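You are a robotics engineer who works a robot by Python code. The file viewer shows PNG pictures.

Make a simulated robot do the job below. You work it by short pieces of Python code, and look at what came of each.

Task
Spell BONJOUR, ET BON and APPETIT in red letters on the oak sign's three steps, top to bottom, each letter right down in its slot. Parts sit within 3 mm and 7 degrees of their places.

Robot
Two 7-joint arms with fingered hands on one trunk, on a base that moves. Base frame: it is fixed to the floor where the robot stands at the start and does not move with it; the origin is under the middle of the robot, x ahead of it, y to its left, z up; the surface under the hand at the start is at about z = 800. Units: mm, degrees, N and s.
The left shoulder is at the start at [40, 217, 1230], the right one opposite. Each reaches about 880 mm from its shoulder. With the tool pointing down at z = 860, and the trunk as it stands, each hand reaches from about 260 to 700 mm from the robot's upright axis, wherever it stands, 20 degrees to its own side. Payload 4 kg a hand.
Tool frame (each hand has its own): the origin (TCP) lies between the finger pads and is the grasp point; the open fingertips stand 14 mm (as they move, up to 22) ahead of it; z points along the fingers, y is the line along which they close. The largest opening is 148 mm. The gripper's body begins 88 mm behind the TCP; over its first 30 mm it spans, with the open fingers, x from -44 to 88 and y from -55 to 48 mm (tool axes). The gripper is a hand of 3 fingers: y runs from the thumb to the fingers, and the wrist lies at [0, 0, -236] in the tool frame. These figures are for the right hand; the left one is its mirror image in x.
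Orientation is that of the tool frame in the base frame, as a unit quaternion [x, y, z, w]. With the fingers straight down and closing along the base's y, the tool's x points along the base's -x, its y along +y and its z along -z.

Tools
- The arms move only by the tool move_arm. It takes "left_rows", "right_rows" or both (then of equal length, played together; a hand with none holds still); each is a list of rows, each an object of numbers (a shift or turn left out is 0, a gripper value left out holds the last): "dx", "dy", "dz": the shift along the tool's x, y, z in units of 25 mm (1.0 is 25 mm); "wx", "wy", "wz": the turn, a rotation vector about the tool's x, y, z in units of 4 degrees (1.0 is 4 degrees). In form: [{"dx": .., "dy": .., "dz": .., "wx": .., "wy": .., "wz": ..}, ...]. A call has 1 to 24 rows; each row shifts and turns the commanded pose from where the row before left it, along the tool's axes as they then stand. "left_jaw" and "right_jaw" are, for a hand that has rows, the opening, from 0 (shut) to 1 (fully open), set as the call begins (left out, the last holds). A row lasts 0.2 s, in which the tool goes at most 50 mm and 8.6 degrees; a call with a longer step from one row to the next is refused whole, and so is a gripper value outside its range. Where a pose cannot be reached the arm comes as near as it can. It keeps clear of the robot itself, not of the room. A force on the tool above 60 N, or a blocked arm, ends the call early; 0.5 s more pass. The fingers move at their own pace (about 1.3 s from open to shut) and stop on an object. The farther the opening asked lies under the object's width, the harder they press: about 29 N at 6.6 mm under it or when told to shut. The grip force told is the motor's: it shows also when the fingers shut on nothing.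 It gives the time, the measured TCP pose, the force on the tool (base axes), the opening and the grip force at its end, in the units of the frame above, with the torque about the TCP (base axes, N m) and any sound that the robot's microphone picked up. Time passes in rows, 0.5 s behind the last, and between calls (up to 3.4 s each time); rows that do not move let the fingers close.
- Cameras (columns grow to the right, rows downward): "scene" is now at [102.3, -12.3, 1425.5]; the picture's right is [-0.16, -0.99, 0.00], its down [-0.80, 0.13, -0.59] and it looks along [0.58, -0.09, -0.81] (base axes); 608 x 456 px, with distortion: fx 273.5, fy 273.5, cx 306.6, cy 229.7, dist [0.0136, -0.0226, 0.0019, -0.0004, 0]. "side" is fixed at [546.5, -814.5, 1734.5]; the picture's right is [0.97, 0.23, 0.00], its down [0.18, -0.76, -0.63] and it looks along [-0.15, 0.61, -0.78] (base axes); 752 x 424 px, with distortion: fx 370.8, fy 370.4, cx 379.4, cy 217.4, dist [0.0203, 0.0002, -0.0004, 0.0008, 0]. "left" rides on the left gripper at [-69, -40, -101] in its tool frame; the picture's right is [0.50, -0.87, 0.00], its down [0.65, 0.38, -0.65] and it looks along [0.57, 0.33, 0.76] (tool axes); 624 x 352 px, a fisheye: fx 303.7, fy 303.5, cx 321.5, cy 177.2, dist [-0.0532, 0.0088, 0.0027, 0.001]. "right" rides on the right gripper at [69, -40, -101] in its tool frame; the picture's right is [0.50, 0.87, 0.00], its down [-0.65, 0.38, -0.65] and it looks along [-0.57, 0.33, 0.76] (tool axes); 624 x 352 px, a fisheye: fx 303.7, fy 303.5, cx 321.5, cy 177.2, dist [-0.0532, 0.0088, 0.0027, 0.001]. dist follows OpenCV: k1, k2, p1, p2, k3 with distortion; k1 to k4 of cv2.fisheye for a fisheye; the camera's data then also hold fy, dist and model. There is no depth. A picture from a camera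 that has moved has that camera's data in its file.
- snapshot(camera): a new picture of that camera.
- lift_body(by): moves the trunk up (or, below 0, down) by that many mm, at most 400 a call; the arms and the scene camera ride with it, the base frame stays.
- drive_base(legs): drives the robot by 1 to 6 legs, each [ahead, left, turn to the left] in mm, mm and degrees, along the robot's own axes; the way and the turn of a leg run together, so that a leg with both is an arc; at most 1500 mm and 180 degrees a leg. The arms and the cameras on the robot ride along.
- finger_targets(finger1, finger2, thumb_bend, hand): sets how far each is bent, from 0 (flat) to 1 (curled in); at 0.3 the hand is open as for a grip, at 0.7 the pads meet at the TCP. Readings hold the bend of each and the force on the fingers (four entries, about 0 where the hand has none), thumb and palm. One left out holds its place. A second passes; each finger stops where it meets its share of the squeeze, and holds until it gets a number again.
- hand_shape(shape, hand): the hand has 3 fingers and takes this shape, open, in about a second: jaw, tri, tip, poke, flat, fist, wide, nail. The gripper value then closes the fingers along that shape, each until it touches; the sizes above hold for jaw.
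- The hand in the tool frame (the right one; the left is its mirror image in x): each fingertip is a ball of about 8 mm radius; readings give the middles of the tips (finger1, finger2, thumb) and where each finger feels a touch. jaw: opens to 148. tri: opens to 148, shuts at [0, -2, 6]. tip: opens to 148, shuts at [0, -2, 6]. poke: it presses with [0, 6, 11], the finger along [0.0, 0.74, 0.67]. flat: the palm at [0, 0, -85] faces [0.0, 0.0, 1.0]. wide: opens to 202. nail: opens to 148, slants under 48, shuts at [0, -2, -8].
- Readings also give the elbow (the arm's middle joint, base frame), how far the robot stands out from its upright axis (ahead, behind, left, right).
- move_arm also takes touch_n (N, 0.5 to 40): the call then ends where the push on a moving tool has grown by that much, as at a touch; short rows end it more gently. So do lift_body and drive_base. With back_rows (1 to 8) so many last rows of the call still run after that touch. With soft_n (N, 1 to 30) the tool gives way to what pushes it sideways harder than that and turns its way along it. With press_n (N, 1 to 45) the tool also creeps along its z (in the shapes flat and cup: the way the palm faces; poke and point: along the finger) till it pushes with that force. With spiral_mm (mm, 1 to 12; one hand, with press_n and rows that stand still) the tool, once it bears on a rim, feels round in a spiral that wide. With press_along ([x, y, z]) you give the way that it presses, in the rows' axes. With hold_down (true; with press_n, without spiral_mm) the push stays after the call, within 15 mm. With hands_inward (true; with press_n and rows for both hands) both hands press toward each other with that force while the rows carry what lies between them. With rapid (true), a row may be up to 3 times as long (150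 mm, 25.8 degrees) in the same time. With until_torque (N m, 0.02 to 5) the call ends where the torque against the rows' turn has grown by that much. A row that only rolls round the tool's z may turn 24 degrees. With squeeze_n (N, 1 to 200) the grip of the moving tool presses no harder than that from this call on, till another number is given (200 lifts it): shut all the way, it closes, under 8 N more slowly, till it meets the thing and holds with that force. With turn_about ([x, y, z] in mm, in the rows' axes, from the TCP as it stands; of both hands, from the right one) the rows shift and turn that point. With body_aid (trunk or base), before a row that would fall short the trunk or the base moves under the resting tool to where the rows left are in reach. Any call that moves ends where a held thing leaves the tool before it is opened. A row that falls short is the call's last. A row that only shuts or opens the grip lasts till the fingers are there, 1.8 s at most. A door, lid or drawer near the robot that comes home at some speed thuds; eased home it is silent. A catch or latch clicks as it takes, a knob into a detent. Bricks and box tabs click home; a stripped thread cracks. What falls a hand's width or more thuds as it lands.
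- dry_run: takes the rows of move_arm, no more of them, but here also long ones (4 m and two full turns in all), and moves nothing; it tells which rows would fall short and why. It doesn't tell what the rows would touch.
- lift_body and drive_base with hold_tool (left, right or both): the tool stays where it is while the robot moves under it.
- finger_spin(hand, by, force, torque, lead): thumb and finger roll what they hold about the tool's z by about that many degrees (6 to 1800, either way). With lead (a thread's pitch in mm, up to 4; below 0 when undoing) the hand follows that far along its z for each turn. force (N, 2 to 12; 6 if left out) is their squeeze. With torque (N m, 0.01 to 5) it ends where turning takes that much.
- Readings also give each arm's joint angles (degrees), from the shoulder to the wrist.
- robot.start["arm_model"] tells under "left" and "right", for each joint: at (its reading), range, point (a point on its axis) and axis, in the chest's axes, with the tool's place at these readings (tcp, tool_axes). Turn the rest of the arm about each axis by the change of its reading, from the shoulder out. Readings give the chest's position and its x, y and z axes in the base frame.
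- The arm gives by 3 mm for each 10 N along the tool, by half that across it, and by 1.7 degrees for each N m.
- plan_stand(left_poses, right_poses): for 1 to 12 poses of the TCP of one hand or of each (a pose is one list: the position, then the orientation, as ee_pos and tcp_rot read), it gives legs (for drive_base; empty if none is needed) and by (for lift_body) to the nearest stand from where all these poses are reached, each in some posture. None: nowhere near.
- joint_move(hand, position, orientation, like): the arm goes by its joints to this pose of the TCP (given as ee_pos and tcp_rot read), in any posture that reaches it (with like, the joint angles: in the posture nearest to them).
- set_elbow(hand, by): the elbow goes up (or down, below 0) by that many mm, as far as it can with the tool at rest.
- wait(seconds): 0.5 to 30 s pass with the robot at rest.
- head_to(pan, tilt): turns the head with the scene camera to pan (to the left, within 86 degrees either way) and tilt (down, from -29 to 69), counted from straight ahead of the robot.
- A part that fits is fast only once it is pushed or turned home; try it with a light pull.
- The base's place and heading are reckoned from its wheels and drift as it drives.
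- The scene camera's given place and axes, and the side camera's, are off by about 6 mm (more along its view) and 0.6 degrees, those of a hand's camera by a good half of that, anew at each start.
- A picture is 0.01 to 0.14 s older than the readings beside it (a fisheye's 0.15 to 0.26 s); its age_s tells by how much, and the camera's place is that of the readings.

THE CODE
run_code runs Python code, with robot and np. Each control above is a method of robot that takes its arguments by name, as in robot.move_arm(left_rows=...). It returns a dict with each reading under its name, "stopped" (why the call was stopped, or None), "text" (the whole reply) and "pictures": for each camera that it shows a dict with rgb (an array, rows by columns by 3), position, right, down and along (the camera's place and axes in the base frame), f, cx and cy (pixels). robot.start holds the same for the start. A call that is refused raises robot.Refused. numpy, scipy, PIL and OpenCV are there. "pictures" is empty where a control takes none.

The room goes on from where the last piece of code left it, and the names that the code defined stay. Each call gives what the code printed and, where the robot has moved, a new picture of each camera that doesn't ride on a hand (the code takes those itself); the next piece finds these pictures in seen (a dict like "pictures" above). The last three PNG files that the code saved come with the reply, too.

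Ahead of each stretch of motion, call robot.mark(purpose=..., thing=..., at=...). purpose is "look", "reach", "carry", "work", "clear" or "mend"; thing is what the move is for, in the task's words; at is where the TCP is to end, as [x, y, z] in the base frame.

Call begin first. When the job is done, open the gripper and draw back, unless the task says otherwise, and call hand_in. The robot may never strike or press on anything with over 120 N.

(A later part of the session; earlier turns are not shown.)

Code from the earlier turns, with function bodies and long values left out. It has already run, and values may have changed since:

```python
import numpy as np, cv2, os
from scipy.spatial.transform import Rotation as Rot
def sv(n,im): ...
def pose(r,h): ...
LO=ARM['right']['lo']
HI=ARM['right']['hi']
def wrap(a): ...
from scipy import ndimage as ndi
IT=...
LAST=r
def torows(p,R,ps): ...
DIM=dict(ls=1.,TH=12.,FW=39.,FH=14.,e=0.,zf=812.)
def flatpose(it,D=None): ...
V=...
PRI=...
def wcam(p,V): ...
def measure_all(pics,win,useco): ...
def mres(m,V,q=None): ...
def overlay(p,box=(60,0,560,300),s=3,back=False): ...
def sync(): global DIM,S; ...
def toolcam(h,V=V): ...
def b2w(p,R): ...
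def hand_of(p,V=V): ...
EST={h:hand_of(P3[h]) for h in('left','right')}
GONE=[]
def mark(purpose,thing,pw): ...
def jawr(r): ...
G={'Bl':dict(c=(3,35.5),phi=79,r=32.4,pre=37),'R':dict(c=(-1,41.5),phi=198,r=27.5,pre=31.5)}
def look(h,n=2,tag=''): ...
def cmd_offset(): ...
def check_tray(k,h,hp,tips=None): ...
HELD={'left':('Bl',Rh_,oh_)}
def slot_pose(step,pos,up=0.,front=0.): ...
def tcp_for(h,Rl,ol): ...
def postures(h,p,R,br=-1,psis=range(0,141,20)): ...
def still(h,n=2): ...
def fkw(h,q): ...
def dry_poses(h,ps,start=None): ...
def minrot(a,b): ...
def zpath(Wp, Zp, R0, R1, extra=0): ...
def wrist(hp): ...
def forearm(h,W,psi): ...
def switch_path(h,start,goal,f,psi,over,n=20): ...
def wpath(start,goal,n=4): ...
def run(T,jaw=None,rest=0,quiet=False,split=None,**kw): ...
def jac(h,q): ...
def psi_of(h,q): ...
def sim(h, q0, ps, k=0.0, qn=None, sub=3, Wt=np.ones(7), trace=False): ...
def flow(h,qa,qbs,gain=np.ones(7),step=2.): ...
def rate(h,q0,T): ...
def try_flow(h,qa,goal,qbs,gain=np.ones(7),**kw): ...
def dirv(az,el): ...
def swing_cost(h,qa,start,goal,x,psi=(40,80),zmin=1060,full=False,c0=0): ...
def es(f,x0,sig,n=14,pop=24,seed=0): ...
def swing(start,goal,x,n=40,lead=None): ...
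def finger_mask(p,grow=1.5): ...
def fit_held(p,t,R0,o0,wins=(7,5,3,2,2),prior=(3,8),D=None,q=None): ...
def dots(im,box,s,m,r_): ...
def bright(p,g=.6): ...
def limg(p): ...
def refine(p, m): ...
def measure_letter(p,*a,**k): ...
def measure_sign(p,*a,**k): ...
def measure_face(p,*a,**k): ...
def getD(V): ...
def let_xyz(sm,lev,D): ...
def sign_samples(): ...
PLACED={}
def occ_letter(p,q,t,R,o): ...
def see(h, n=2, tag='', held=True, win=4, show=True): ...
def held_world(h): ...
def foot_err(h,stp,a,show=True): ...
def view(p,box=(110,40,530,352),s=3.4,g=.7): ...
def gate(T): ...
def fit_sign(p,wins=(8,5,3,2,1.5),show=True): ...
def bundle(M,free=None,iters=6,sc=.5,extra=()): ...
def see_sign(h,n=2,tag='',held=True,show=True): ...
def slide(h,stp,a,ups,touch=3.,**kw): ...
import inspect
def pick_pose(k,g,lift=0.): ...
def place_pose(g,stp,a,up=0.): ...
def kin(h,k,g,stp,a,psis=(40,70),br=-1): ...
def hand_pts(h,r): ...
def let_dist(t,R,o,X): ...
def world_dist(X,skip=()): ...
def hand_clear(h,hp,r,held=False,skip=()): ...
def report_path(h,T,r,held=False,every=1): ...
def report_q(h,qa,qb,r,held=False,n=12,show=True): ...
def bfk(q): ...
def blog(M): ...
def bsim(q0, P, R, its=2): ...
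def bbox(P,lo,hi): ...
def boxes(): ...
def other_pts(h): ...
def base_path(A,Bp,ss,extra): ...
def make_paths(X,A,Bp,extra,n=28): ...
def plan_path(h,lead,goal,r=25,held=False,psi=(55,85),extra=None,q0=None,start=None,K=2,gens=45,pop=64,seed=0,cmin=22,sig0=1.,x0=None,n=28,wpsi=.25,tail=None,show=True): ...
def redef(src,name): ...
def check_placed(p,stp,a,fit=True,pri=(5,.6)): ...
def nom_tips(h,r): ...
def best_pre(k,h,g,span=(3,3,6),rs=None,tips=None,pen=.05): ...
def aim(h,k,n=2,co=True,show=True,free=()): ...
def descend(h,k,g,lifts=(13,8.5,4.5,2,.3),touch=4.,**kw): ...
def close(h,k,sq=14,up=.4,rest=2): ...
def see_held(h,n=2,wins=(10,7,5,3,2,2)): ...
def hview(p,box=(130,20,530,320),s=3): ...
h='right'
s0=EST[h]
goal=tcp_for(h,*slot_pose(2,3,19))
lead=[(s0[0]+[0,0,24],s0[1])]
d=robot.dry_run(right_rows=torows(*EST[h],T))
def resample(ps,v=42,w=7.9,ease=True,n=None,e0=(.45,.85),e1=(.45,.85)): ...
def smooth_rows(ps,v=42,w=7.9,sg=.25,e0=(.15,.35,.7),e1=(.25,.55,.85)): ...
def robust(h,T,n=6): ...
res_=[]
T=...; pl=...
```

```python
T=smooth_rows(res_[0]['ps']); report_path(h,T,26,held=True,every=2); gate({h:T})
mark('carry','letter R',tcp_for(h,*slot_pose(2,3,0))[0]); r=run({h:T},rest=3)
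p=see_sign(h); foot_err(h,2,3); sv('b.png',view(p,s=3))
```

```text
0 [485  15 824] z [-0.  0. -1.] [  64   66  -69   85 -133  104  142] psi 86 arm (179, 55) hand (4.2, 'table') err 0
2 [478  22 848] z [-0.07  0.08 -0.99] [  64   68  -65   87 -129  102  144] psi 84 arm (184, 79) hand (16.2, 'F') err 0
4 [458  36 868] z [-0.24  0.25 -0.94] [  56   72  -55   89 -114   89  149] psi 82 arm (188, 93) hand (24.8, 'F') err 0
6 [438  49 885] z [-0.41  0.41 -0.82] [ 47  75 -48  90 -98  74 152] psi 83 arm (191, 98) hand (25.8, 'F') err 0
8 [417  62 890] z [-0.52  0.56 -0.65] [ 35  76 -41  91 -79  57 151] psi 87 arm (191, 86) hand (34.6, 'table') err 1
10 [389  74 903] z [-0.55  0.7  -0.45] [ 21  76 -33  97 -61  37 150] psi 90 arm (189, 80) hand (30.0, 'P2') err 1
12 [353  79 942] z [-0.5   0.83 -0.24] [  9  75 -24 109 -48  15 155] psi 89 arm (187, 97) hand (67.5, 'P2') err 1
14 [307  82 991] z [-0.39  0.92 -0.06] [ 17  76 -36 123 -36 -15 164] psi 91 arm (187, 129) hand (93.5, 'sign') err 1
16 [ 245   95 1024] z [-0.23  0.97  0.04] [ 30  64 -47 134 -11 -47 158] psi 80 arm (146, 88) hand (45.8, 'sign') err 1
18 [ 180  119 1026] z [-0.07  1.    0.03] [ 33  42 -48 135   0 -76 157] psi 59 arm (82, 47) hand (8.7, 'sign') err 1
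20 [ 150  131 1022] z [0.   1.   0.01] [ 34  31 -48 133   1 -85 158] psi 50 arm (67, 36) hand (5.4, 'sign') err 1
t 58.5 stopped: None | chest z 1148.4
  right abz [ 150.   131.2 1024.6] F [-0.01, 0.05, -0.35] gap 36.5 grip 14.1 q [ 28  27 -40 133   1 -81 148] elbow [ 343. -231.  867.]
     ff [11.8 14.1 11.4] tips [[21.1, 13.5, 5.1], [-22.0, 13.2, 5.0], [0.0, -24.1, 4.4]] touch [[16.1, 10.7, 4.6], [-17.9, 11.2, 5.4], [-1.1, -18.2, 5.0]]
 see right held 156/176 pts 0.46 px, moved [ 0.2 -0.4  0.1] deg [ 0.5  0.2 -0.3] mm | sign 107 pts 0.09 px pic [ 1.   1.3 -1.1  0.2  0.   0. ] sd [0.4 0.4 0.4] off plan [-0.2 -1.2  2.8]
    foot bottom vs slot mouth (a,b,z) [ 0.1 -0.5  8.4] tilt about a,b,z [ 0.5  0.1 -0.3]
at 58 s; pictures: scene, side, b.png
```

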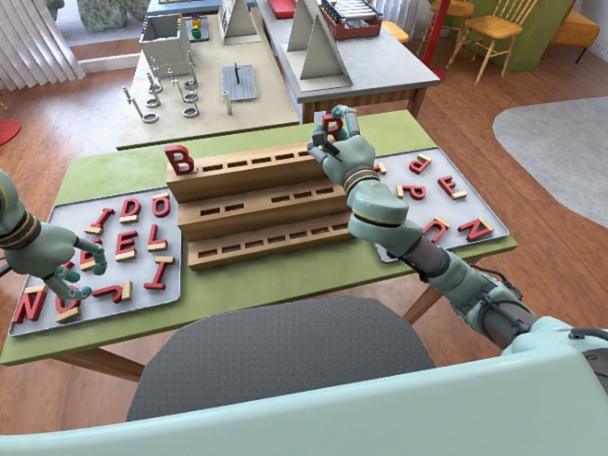

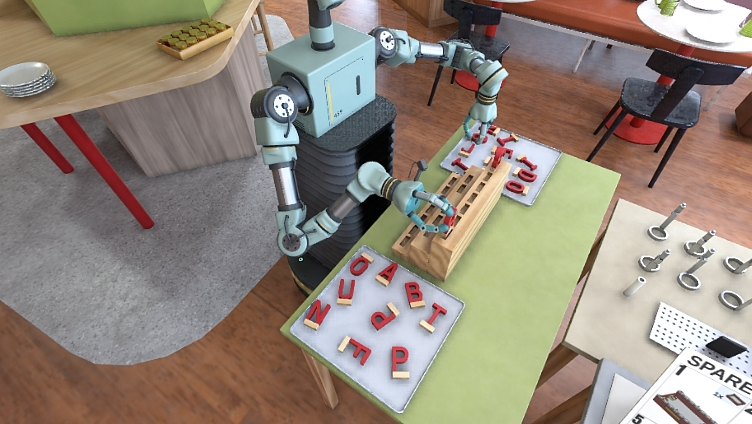

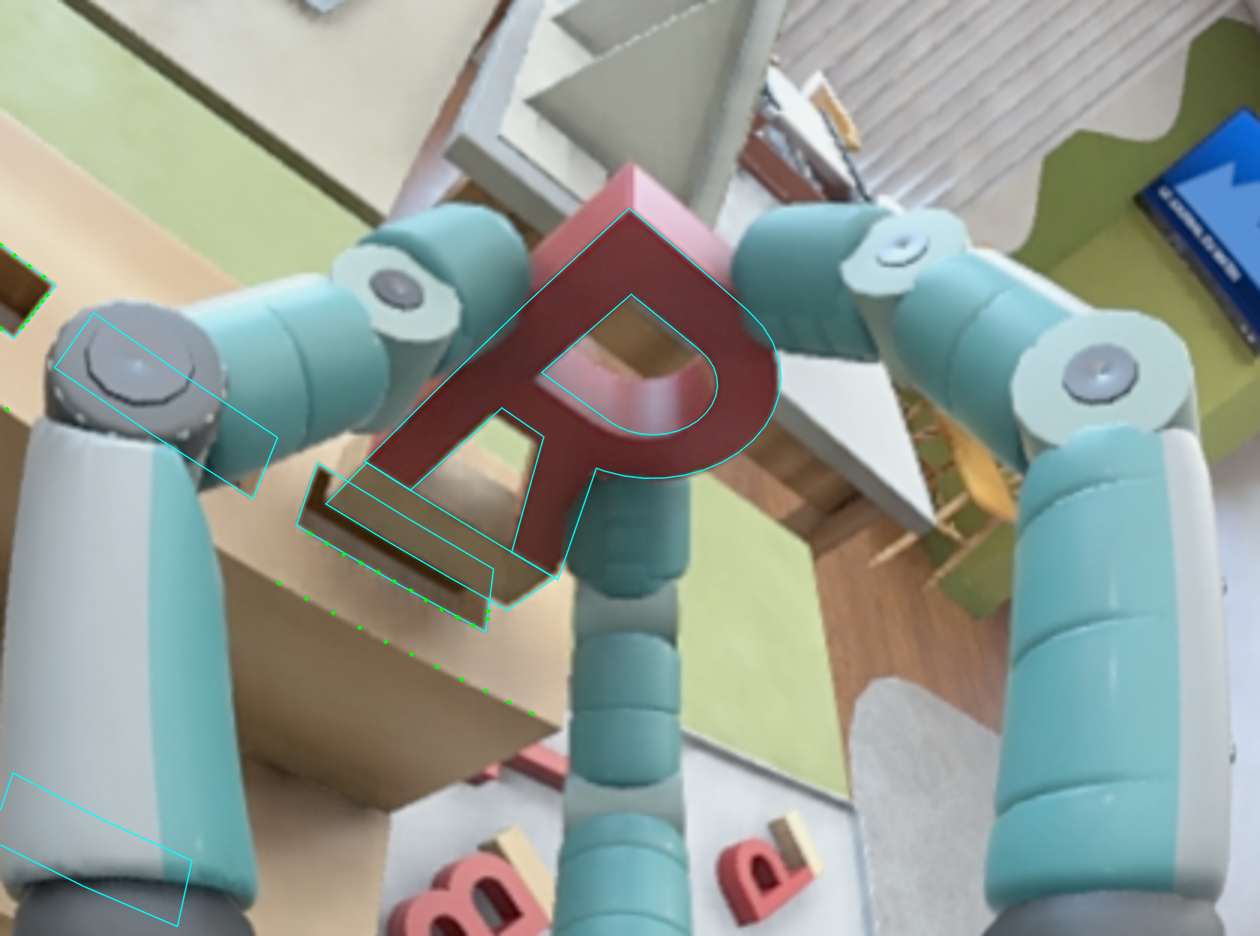

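```python
UPS=[17,14.5,13,11,8.5,5.5,3,1.5,.3,-.7,-1.7,-2.7]
def insert(h,stp,a,ups=None,touch=3.,show=True):
    z0=b2w(*pose(LAST,h))[0][2]; e0=foot_err(h,stp,a,False)[0]; ups=ups or [u for u in UPS if u<e0[2]+DIM['FH']-1]
    r=slide(h,stp,a,ups,touch); dz=b2w(*pose(r,h))[0][2]-z0; print('   went down %.1f -> foot bottom at %.1f'%(-dz,e0[2]+dz)); return r
r=insert(h,2,3)
p=see_sign(h); foot_err(h,2,3); sv('b.png',view(p,s=3))
```

```text
t 61.3 stopped: stopped in row 12 (right hand): the force on the tool changed by as much as was asked; the commanded pose now lies on the row's line, as far along as the tool got | chest z 1148.4
  right abz [ 148.7  130.6 1003.8] F [0.1, 0.1, 2.4] gap 36.2 grip 13.7 q [ 26  27 -40 131  -4 -76 149] elbow [ 341. -247.  858.]
     ff [12.5 14.  10.9] tips [[21.1, 13.5, 5.1], [-22.1, 14.4, 5.1], [-0.1, -22.8, 5.4]] touch [[16.8, 11.9, 5.6], [-16.4, 10.7, 4.9], [-1.2, -18.6, 5.2]]
!! right stopped in row 12 (right hand): the force on the tool changed by as much as was asked; the commanded pose now lies on the row's line, as far along as the tool got off by [-0.91  0.08  3.83]
   went down 20.8 -> foot bottom at -12.4
 see right held 141/174 pts 0.25 px, moved [-2.3  1.6 -0.7] deg [-1.3  1.2  3.8] mm | sign 90 pts 0.1 px pic [0.8 1.1 0.1 0.2 0.1 0. ] sd [0.4 0.4 0.4] off plan [ 1.  -0.1 -0.3]
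    foot bottom vs slot mouth (a,b,z) [ -1.6  -3.8 -11.8] tilt about a,b,z [-1.6  0.8  1.2]
at 61 s; pictures: scene, side, b.png
```

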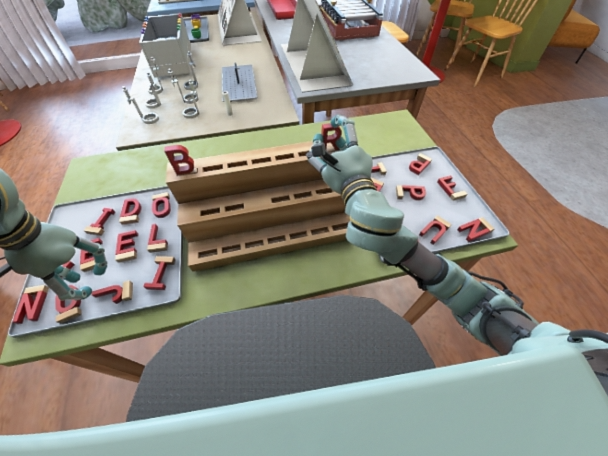

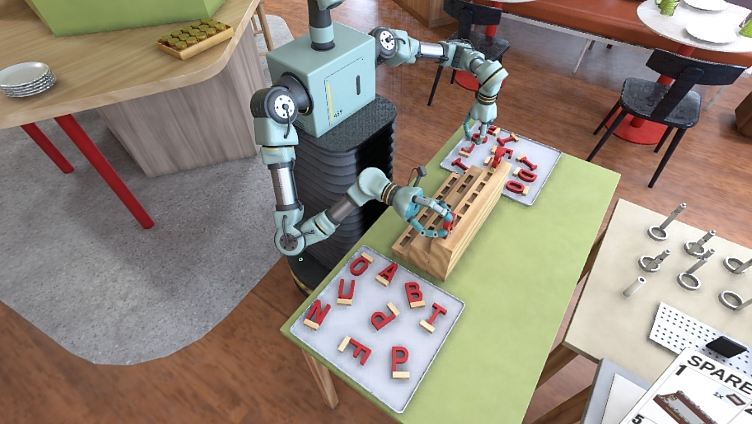

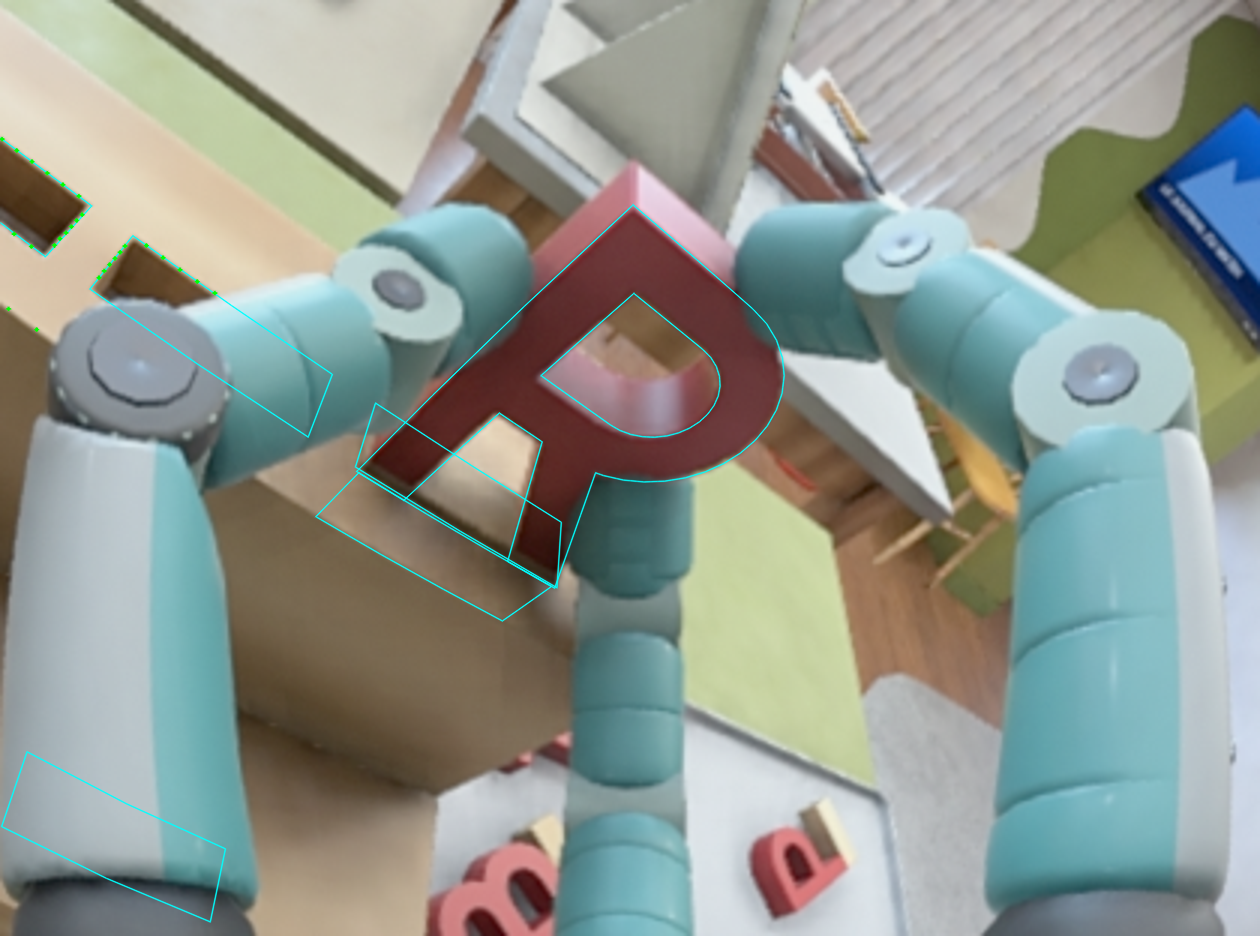

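```python
for r_ in(26,28,29.5,31): print(r_,hand_clear('right',EST['right'],r_))
G['U']=dict(c=(-10.7,43),phi=180,r=14.5,pre=18.5)
GONE_=list(GONE)
for o in best_pre('U','right',G['U'],rs=[17.5,18,18.5,19,19.5],span=(1,1,4),pen=.02): print(o)
kin('right','U',G['U'],2,2,psis=(40,55,70)); kin('right','U',dict(G['U'],phi=60),2,2,psis=(40,55,70))
def robust_grip(k,h,g,lift):
    return check_tray(k,h,pick_pose(k,g,lift),nom_tips(h,g['pre']))
print(robust_grip('U','right',G['U'],0),robust_grip('U','right',dict(G['U'],phi=60),0))
```

```text
26 (2.0, 'sign')
28 (0.6, 'sign')
29.5 (-0.5, 'sign')
31 (-1.6, 'sign')
(np.float64(0.7546666666666666), (np.float64(-11.2), np.float64(43.5)), np.float64(178.0), 19.5, array([1.1, 0.7, 2.6]))
(np.float64(0.7506666666666666), (np.float64(-11.2), np.float64(44.0)), np.float64(178.0), 19.5, array([1.4, 0.7, 2.6]))
(np.float64(0.742), (np.float64(-11.2), np.float64(43.5)), np.float64(180.0), 18.5, array([0.8, 0.7, 1.6]))
(np.float64(0.7366666666666667), (np.float64(-10.7), np.float64(43.0)), np.float64(178.0), 18.5, array([0.7, 0.7, 1.1]))
  U phi 180 pick psi 40 None
  U phi 180 pick psi 55 (array([  28,   50,  -19,  114,  126, -153,   63]), (139, 49))
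  U phi 180 pick psi 70 (array([  36,   60,  -37,  114,  115, -128,   51]), (160, 49))
  U phi 180 place psi 40 (array([ 31,  20, -50, 129,  -6, -86, 167]), (49, 35))
  U phi 180 place psi 55 (array([  41,   27,  -63,  129,   -2,  -96, -176]), (53, 35))
  U phi 180 place psi 70 (array([  54,   31,  -79,  129,    4, -105, -159]), (53, 35))
  U phi 60 pick psi 40 None
  U phi 60 pick psi 55 (array([  28,   50,  -19,  114,  126, -153, -177]), (139, 49))
  U phi 60 pick psi 70 (array([  36,   60,  -37,  114,  115, -128,  171]), (160, 49))
  U phi 60 place psi 40 (array([ 31,  20, -50, 129,  -6, -86, -73]), (49, 35))
  U phi 60 place psi 55 (array([ 41,  27, -63, 129,  -2, -96, -56]), (53, 35))
  U phi 60 place psi 70 (array([  54,   31,  -79,  129,    4, -105,  -39]), (53, 35))
(array([1.3, 0.2, 1.1]), [[-1.4, 59.0, -5.4], [-1.4, 27.0, -5.4], [-29.2, 43.0, -5.4]]) (array([0.2, 1.1, 1.3]), [[-1.5, 27.0, -5.4], [-29.2, 43.0, -5.4], [-1.4, 59.0, -5.4]])
at 61 s; pictures: none, as the robot has not moved
```

```python
def release(h,stp,a,ro,back=20,up=2,name=None,side=0.,rest=1):
    s0=EST[h]; k=HELD[h][0]; T=[(s0[0]+[side*f,-b,up*f],s0[1]) for b,f in((0,.2),(.3*back,.6),(.75*back,.9),(back,1))]
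    mark('clear','letter '+IT[k][0],T[-1][0]); r=run({h:T},jaw={h:jawr(ro)},rest=rest)
    PLACED[(stp,a)]=(k,*slot_pose(stp,a,1.)); del HELD[h]; return r
r=release('right',2,3,29)
p=look('right'); sv('b.png',check_placed(p,2,3))
```

```text
t 63.3 stopped: None | chest z 1148.4
  right abz [ 149.1  111.7 1007.4] F [0.6, 0.5, 0.3] gap 43.2 grip 0.1 q [ 24  27 -39 136  -2 -80 148] elbow [ 341. -261.  849.]
     ff [0.  0.  0.1] tips [[24.5, 14.8, 5.4], [-24.6, 14.4, 4.7], [0.3, -28.5, 5.2]] touch None
 placed R pts 189 res 0.23 offset [-0.9 -3.8  2.1] tilt [-2.6  0.9  1.5] pic [ 0.2  2.7 -0.3  0.3 -0.1  0. ]
at 64 s; pictures: scene, side, b.png
```

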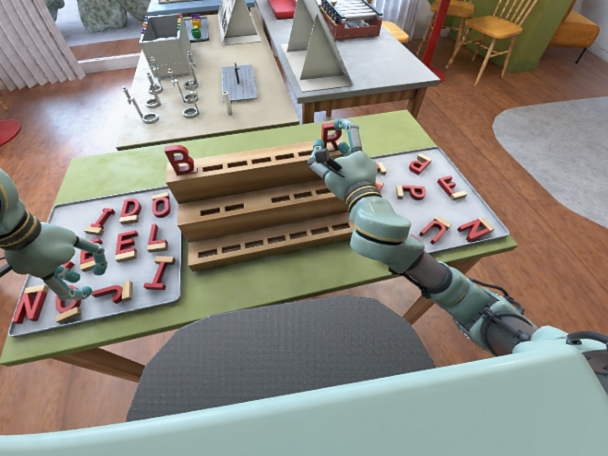

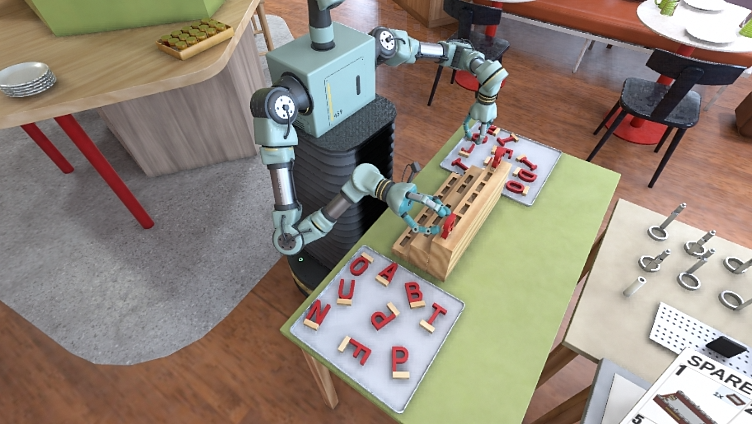

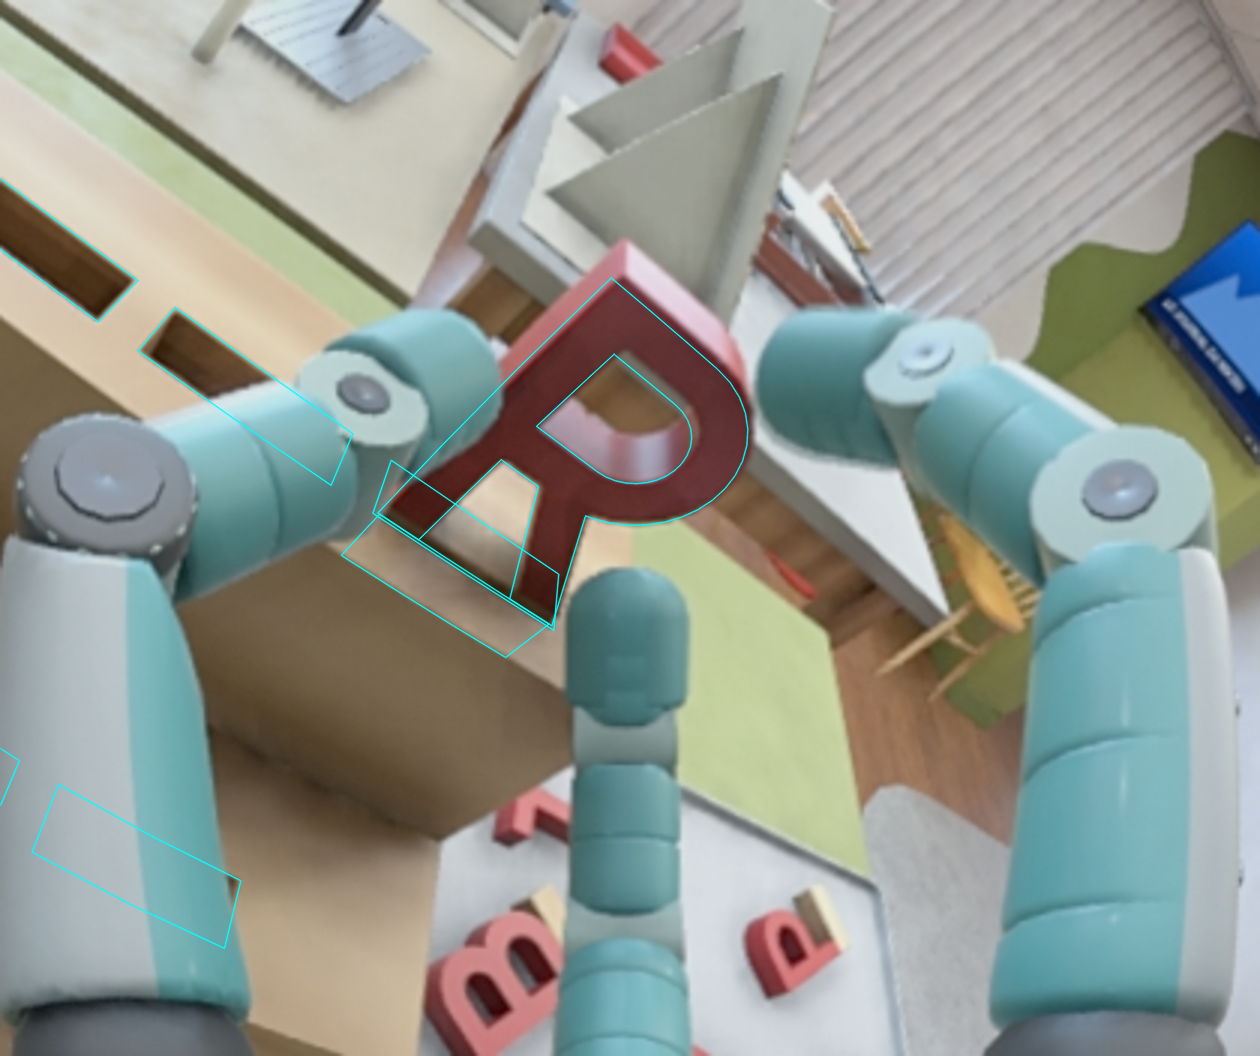

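```python
def reach(h,k,g,lift=19,psi=(60,85),r0=28,execute=True,jaw=True,lead=None,**kw):
    goal=pick_pose(k,g,lift); pre=pick_pose(k,g,lift+14)
    pl=plan_path(h,lead or [],pre,r=r0,psi=psi,gens=60,K=3,tail=[goal],**kw); T=smooth_rows(pl['ps'],e0=(.4,.8),e1=(.2,.45,.8)); Q=report_path(h,T,r0,every=3); 
    hc=min(hand_clear(h,hp,g.get('pre',r0) if i>4 else r0)[0] for i,hp in enumerate(T)); print('min hand clearance',hc,'rows',len(T),'min margin',np.minimum(Q-LO,HI-Q).min(0).round())
    if execute:
        gate({h:T}); assert hc>1 and abs(Q[-1]-pl['q']).max()<25
        mark('reach','letter '+IT[k][0],pick_pose(k,g)[0]); run({h:T},jaw={h:jawr(g['pre'])} if jaw else None,rest=3)
    return T
G['U']=dict(c=(-11.0,43.3),phi=180,r=14.5,pre=18.7)
T=reach('right','U',G['U'])
p=aim('right','U'); sv('b.png',overlay(p,(100,0,540,352),3)); print(check_tray('U','right',pick_pose('U',G['U'],1.5)))
```

```text
cost 23.4 {'rows': 16.5, 'len': 4.5, 'joints': 2.4} psi 85 extra 0 q [  63   68  -67  115  116 -111   46] x [48 -7 87 -7  5 21  9 -7  4  0 -5  5  7 -9  0  1  0 -1]
0 [ 152  109 1005] z [-0.03  1.   -0.01] [ 24  29 -40 136   1 -79 146] psi 43 arm (54, 58) hand (11.7, '@R') err 0
3 [167  94 996] z [-0.19  0.96 -0.23] [ 33  43 -41 141  28 -82 136] psi 57 arm (84, 69) hand (19.8, 'sign') err 0
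6 [185  74 981] z [-0.29  0.84 -0.46] [ 44  56 -46 140  52 -77 120] psi 69 arm (131, 79) hand (32.4, 'sign') err 0
9 [210  56 960] z [-0.32  0.66 -0.68] [ 55  62 -53 134  78 -78  97] psi 74 arm (170, 86) hand (40.9, 'sign') err 0
12 [259  24 927] z [-0.26  0.42 -0.87] [ 62  66 -58 126 100 -87  74] psi 78 arm (180, 112) hand (51.4, 'sign') err 1
15 [327 -20 878] z [-0.13  0.18 -0.97] [ 61  70 -62 120 110 -99  55] psi 82 arm (186, 109) hand (43.1, 'Or') err 1
18 [367 -46 844] z [-0.  0. -1.] [  62   68  -67  115  115 -110   46] psi 85 arm (183, 77) hand (14.4, 'U') err 1
19 [368 -47 836] z [-0. -0. -1.] [  61   68  -67  114  114 -109   45] psi 85 arm (183, 69) hand (7.4, 'U') err 1
min hand clearance 8.2 rows 20 min margin [90. 52. 80.  3. 49. 54. 26.]
t 69.3 stopped: None | chest z 1148.8
  right abz [369.  -47.1 835.8] F [0.07, -0.25, -0.25] gap 20.5 grip 0.0 q [  61   68  -67  114  114 -110   45] elbow [ 521. -283. 1083.]
     ff [0. 0. 0.] tips [[15.7, 9.2, 5.9], [-16.1, 8.9, 6.3], [1.0, -19.7, 5.4]] touch None
 aim [('Pf', 51, 0.1), ('P2', 99, 0.28), ('F', 128, 0.18), ('A', 180, 0.29), ('Or', 245, 0.18), ('U', 116, 0.32)] 
   pic [-1.3  0.2 -0.1  0.1  0.1  0. ] sd [0.1 0.1 0.1] off plan [ 2.  -0.5  0.9] [-0.6 -0.   0.1] letter moved {'U': array([-0.,  0., -0.])}
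(array([0.9, 0.6, 2.6]), [[-1.8, 59.0, -3.8], [-2.1, 27.2, -4.2], [-30.7, 44.3, -3.3]])
at 69 s; pictures: scene, side, b.png
```

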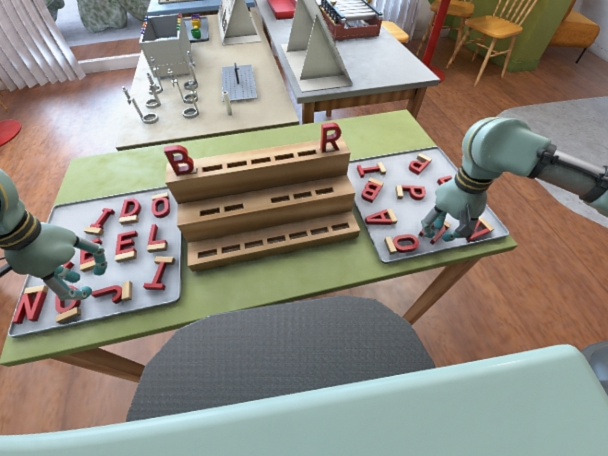

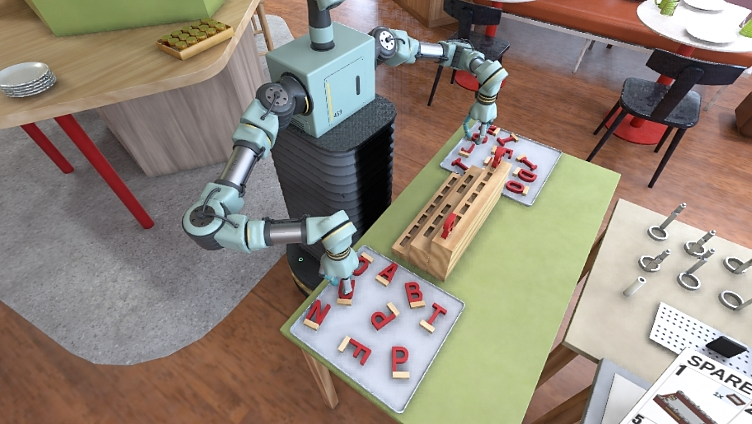

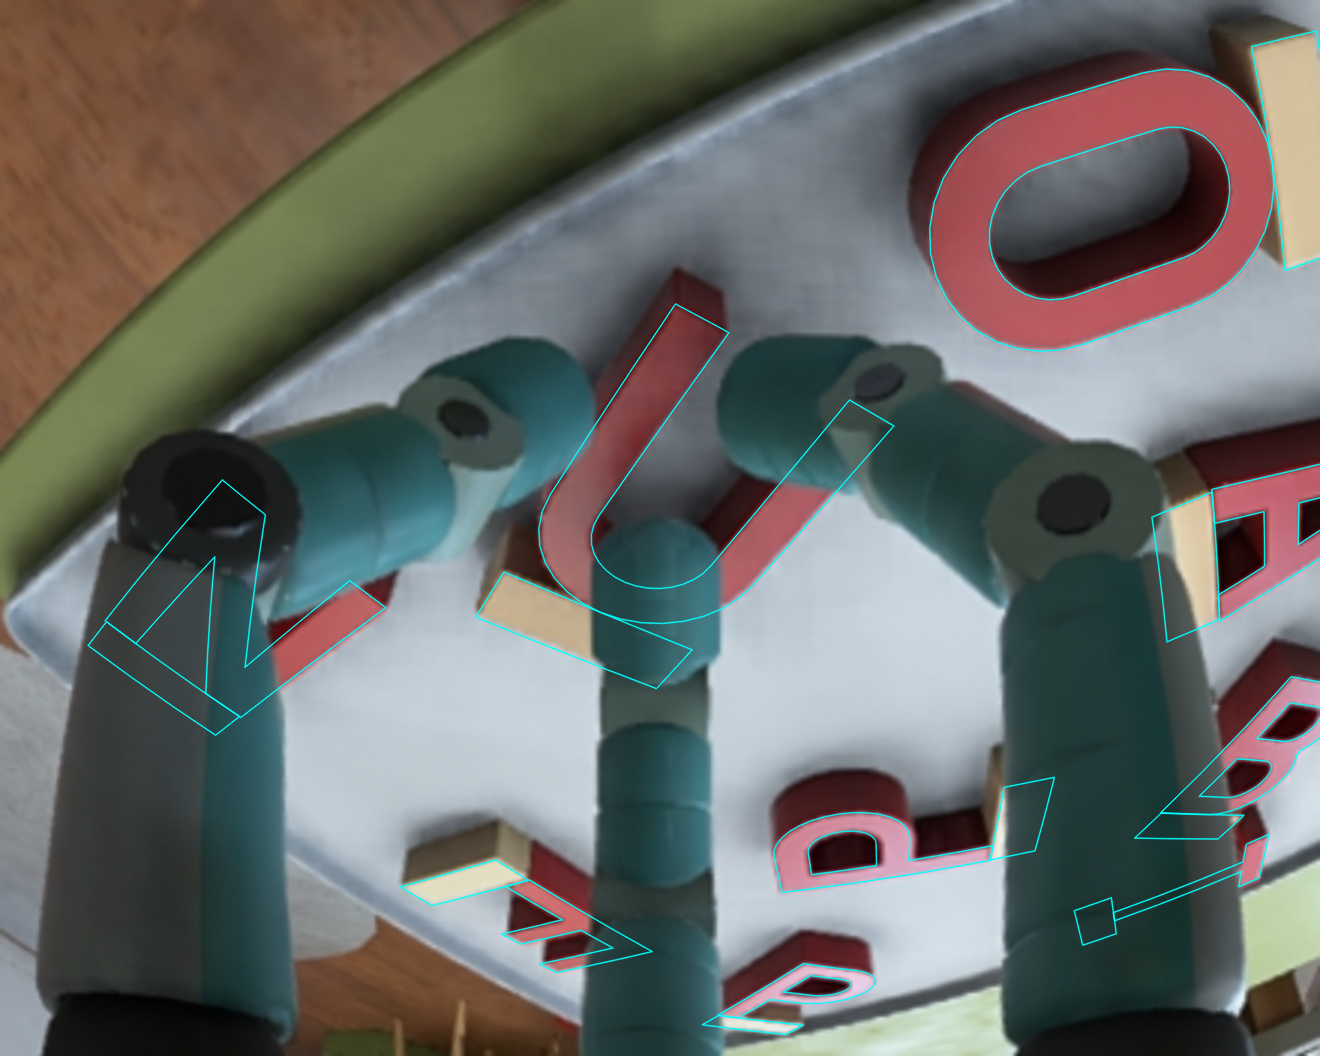

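```python
h='right'; r=descend(h,'U',G['U'],lifts=(17.5,14,9,5,2.5,1.3))
```

```text
t 70.8 stopped: None | chest z 1148.8
  right abz [366.  -46.5 821.2] F [-0.2, -0.3, 1.4] gap 20.5 grip 0.0 q [  58   67  -67  114  111 -108   44] elbow [ 518. -281. 1071.]
     ff [0.  0.3 0.1] tips [[15.7, 9.2, 5.9], [-16.1, 8.9, 6.3], [1.0, -19.7, 5.4]] touch None
at 71 s; pictures: scene, side
```

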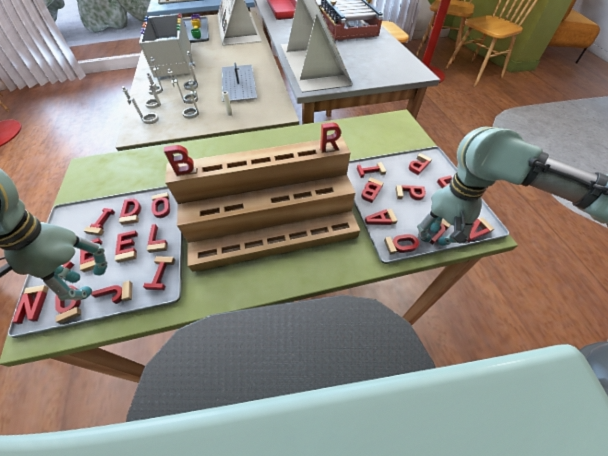

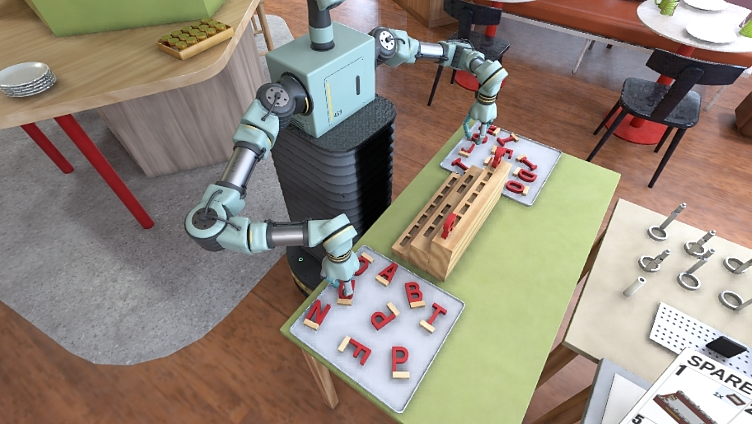

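```python
cmd=EST[h]; p=aim(h,'U',co=False); sv('b.png',overlay(p,(100,0,540,352),3)); print(check_tray('U',h,EST[h])); print(cmd_offset()); vis=EST[h]; EST[h]=cmd
```

```text
aim [('Pf', 47, 0.15), ('P2', 73, 0.25), ('F', 134, 0.2), ('A', 168, 0.31), ('Or', 247, 0.18), ('U', 114, 0.56)] 
   pic [-1.3  1.  -0.3  0.1  0.1 -0. ] sd [0.1 0.1 0.1] off plan [-0.7  0.2  3.6] [-0.3 -0.1  0.1] letter moved {'U': array([ 0.2,  0.2, -0. ])}
(array([1.2, 0.5, 2.3]), [[-1.5, 59.8, -0.4], [-1.7, 28.0, -0.8], [-30.4, 45.0, 0.2]])
{'left': array([-0.11,  0.37, -0.43]), 'right': array([-0.13,  0.68,  1.33])}
at 71 s; pictures: scene, side, b.png
```

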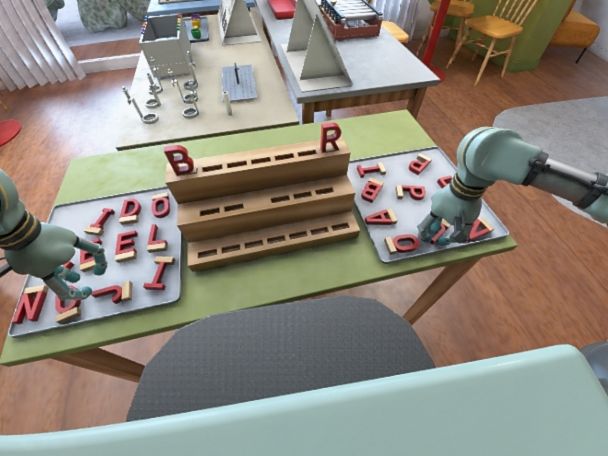

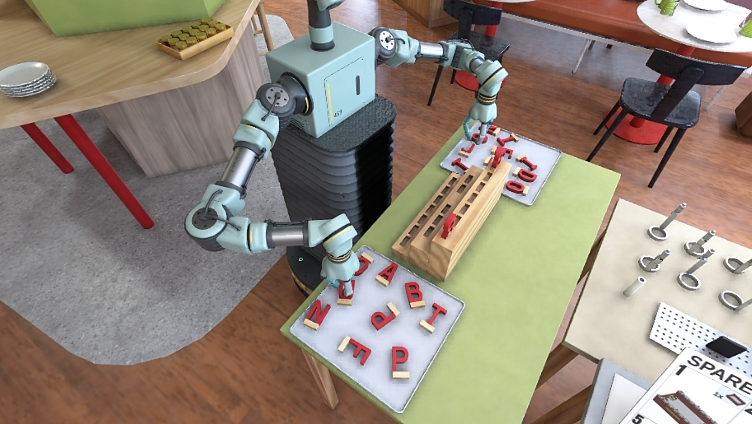

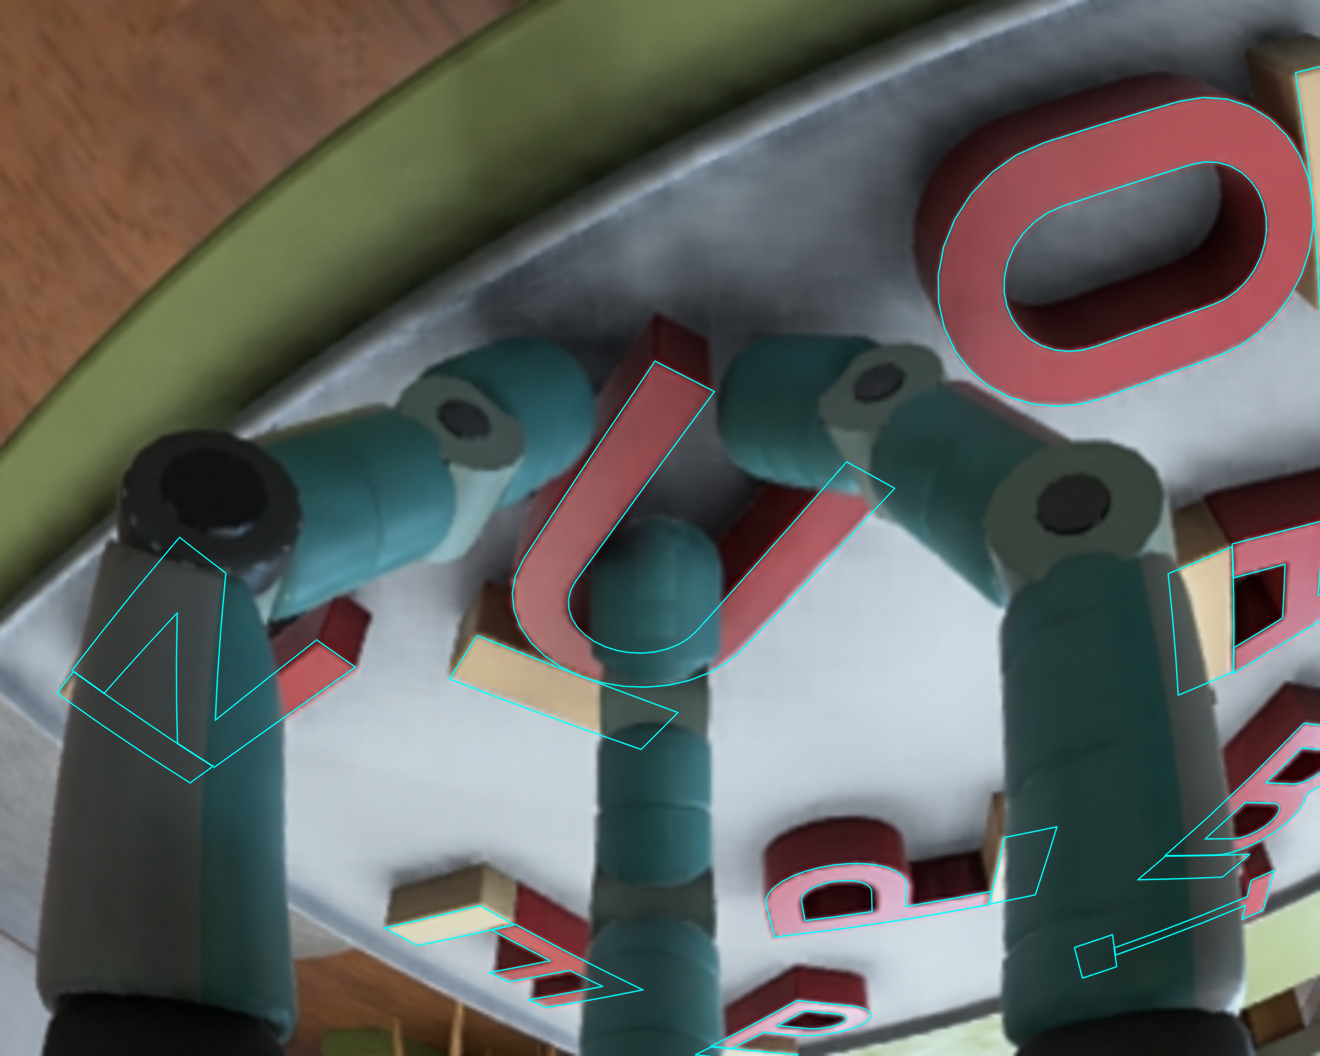

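```python
BIAS={}
def grab(h,k,sq=14,up=0.,rest=2,do_close=True,wgt=.7):
    if do_close:
        hp=(EST[h][0]+[0,0,up],EST[h][1]); r=run({h:[hp]},jaw={h:0},rest=rest,squeeze_n=sq)
    p=look(h,2,'grab '+k); p['occ']=finger_mask(p); p['pri']=[2.]*3+[.25]*3; old=V['it_'+k].copy(); PRI['it_'+k]=(old.copy(),[6,6,8.])
    # letter first, in the hand's frame
    Rl,ol=flatpose(IT[k]); hp=EST[h]; Rv,ov,m,r_=fit_held(p,IT[k][0],hp[1].T@Rl,hp[1].T@(ol-hp[0]),wins=(14,10,7,5,3,2,2))
    Rw,ow=hp[1]@Rv,hp[0]+hp[1]@ov; V['it_'+k]=np.array([ow[0],ow[1],old[2]+wrap(np.degrees(np.arctan2(Rw[1,0],Rw[0,0]))-old[2])])
    fr=lambda d:d.startswith('pic') or d[3:]==k; V['pic%d'%p['id']]=np.zeros(6)
    for i,w in enumerate((5,2.5,1.5)):
        ms=measure_all([p],w,False)
        if i: ms=[x for x in ms if x['k'] in(None,k) or np.median(np.abs(mres(x,V)))<.6]
        sd=bundle(ms,free=fr,iters=4,sc=1. if w>2 else .5)
    sync(); hv=hand_of(p); Rl,ol=flatpose(IT[k]); Rf,of=hv[1].T@Rl,hv[1].T@(ol-hv[0])
    rv=Rot.from_matrix(Rv.T@Rf).as_rotvec(); dl=Rv.T@(of-ov)
    print(' grab',k,[(x['k'],len(x['uv'])) for x in ms],'hand off plan',(hv[0]-hp[0]).round(1),'letter moved',(V['it_'+k]-old).round(1))
    print('   free fit %d pts %.2f px; flat minus free: deg'%(len(r_),np.median(np.abs(r_))),np.degrees(rv).round(1),'mm',dl.round(1),'face z in tool',round(of[2],1),'tips in letter',((np.array(LAST[h+'_fingertips'])-of)@Rf).round(1).tolist())
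    BIAS[h]=(Rot.from_rotvec(rv*wgt).as_matrix(),dl*wgt); HELDV[h]=(Rv,ov); HELD[h]=(k,Rv@BIAS[h][0],ov+Rv@BIAS[h][1]); GONE.append(k); EST[h]=hv; p['held']=(k,Rv,ov,m,r_); return p
HELDV={}
def see_slot(h,stp,a,n=2,held=True,pri=2.):
    p=look(h,n,'slot'); p['occ']=finger_mask(p); p['pri']=[pri]*3+[.25]*3; k=HELD[h][0]; R,o=HELDV[h]
    if held:
        R2,o2,m,r_=fit_held(p,IT[k][0],R,o,wins=(10,7,5,3,2,2)); HELDV[h]=(R2,o2); HELD[h]=(k,R2@BIAS[h][0],o2+R2@BIAS[h][1])
        print(' held %d/%d pts %.2f px, moved %s deg %s mm'%(len(r_),m['nvis'],np.median(np.abs(r_)),np.degrees(Rot.from_matrix(R.T@R2).as_rotvec()).round(1),(R.T@(o2-o)).round(1)))
    p['held']=(k,*HELDV[h]); occ_letter(p,toolcam(h),IT[k][0],*HELDV[h]); q=wcam(p,V)
    for (k_,R_,o_) in PLACED.values(): occ_letter(p,q,IT[k_][0],R_,o_)
    sd=fit_sign(p,show=False); m=p['meas'][0]; hp=hand_of(p)
    print(' sign',len(m['uv']),'pts',np.median(np.abs(mres(m,V))).round(2),'px pic',V['pic%d'%p['id']].round(1),'sd',list(sd.values())[0][:3].round(1),'off plan',(hp[0]-EST[h][0]).round(1))
    EST[h]=hp; foot_err(h,stp,a); return p
p=grab(h,'U'); sv('b.png',hview(p))
```

```text
t 72.2 stopped: None | chest z 1148.8
  right abz [365.9 -46.4 820.9] F [-0.14, -0.1, 0.17] gap 10.2 grip 14.0 q [  58   67  -67  114  111 -108   44] elbow [ 518. -281. 1071.]
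     ff [ 0.1 13.9 14.1] tips [[5.9, 5.6, 4.2], [-5.0, 4.9, 4.6], [-0.4, -15.4, 5.5]] touch [None, [-3.0, 1.8, 4.7], [-0.4, -9.6, 4.4]]
 grab U [('Br', 87), ('P2', 50), ('F', 135), ('A', 235), ('Or', 243), ('U', 56)] hand off plan [-0.8  0.2  1.6] letter moved [ 0.7  0.1 -1. ]
   free fit 81 pts 0.33 px; flat minus free: deg [-0.5  3.  -0.2] mm [-0.2  0.1 -0.1] face z in tool 3.5 tips in letter [[-5.6, 50.6, -0.7], [-6.1, 39.7, -1.1], [-26.5, 43.9, -1.9]]
at 72 s; pictures: scene, side, b.png
```

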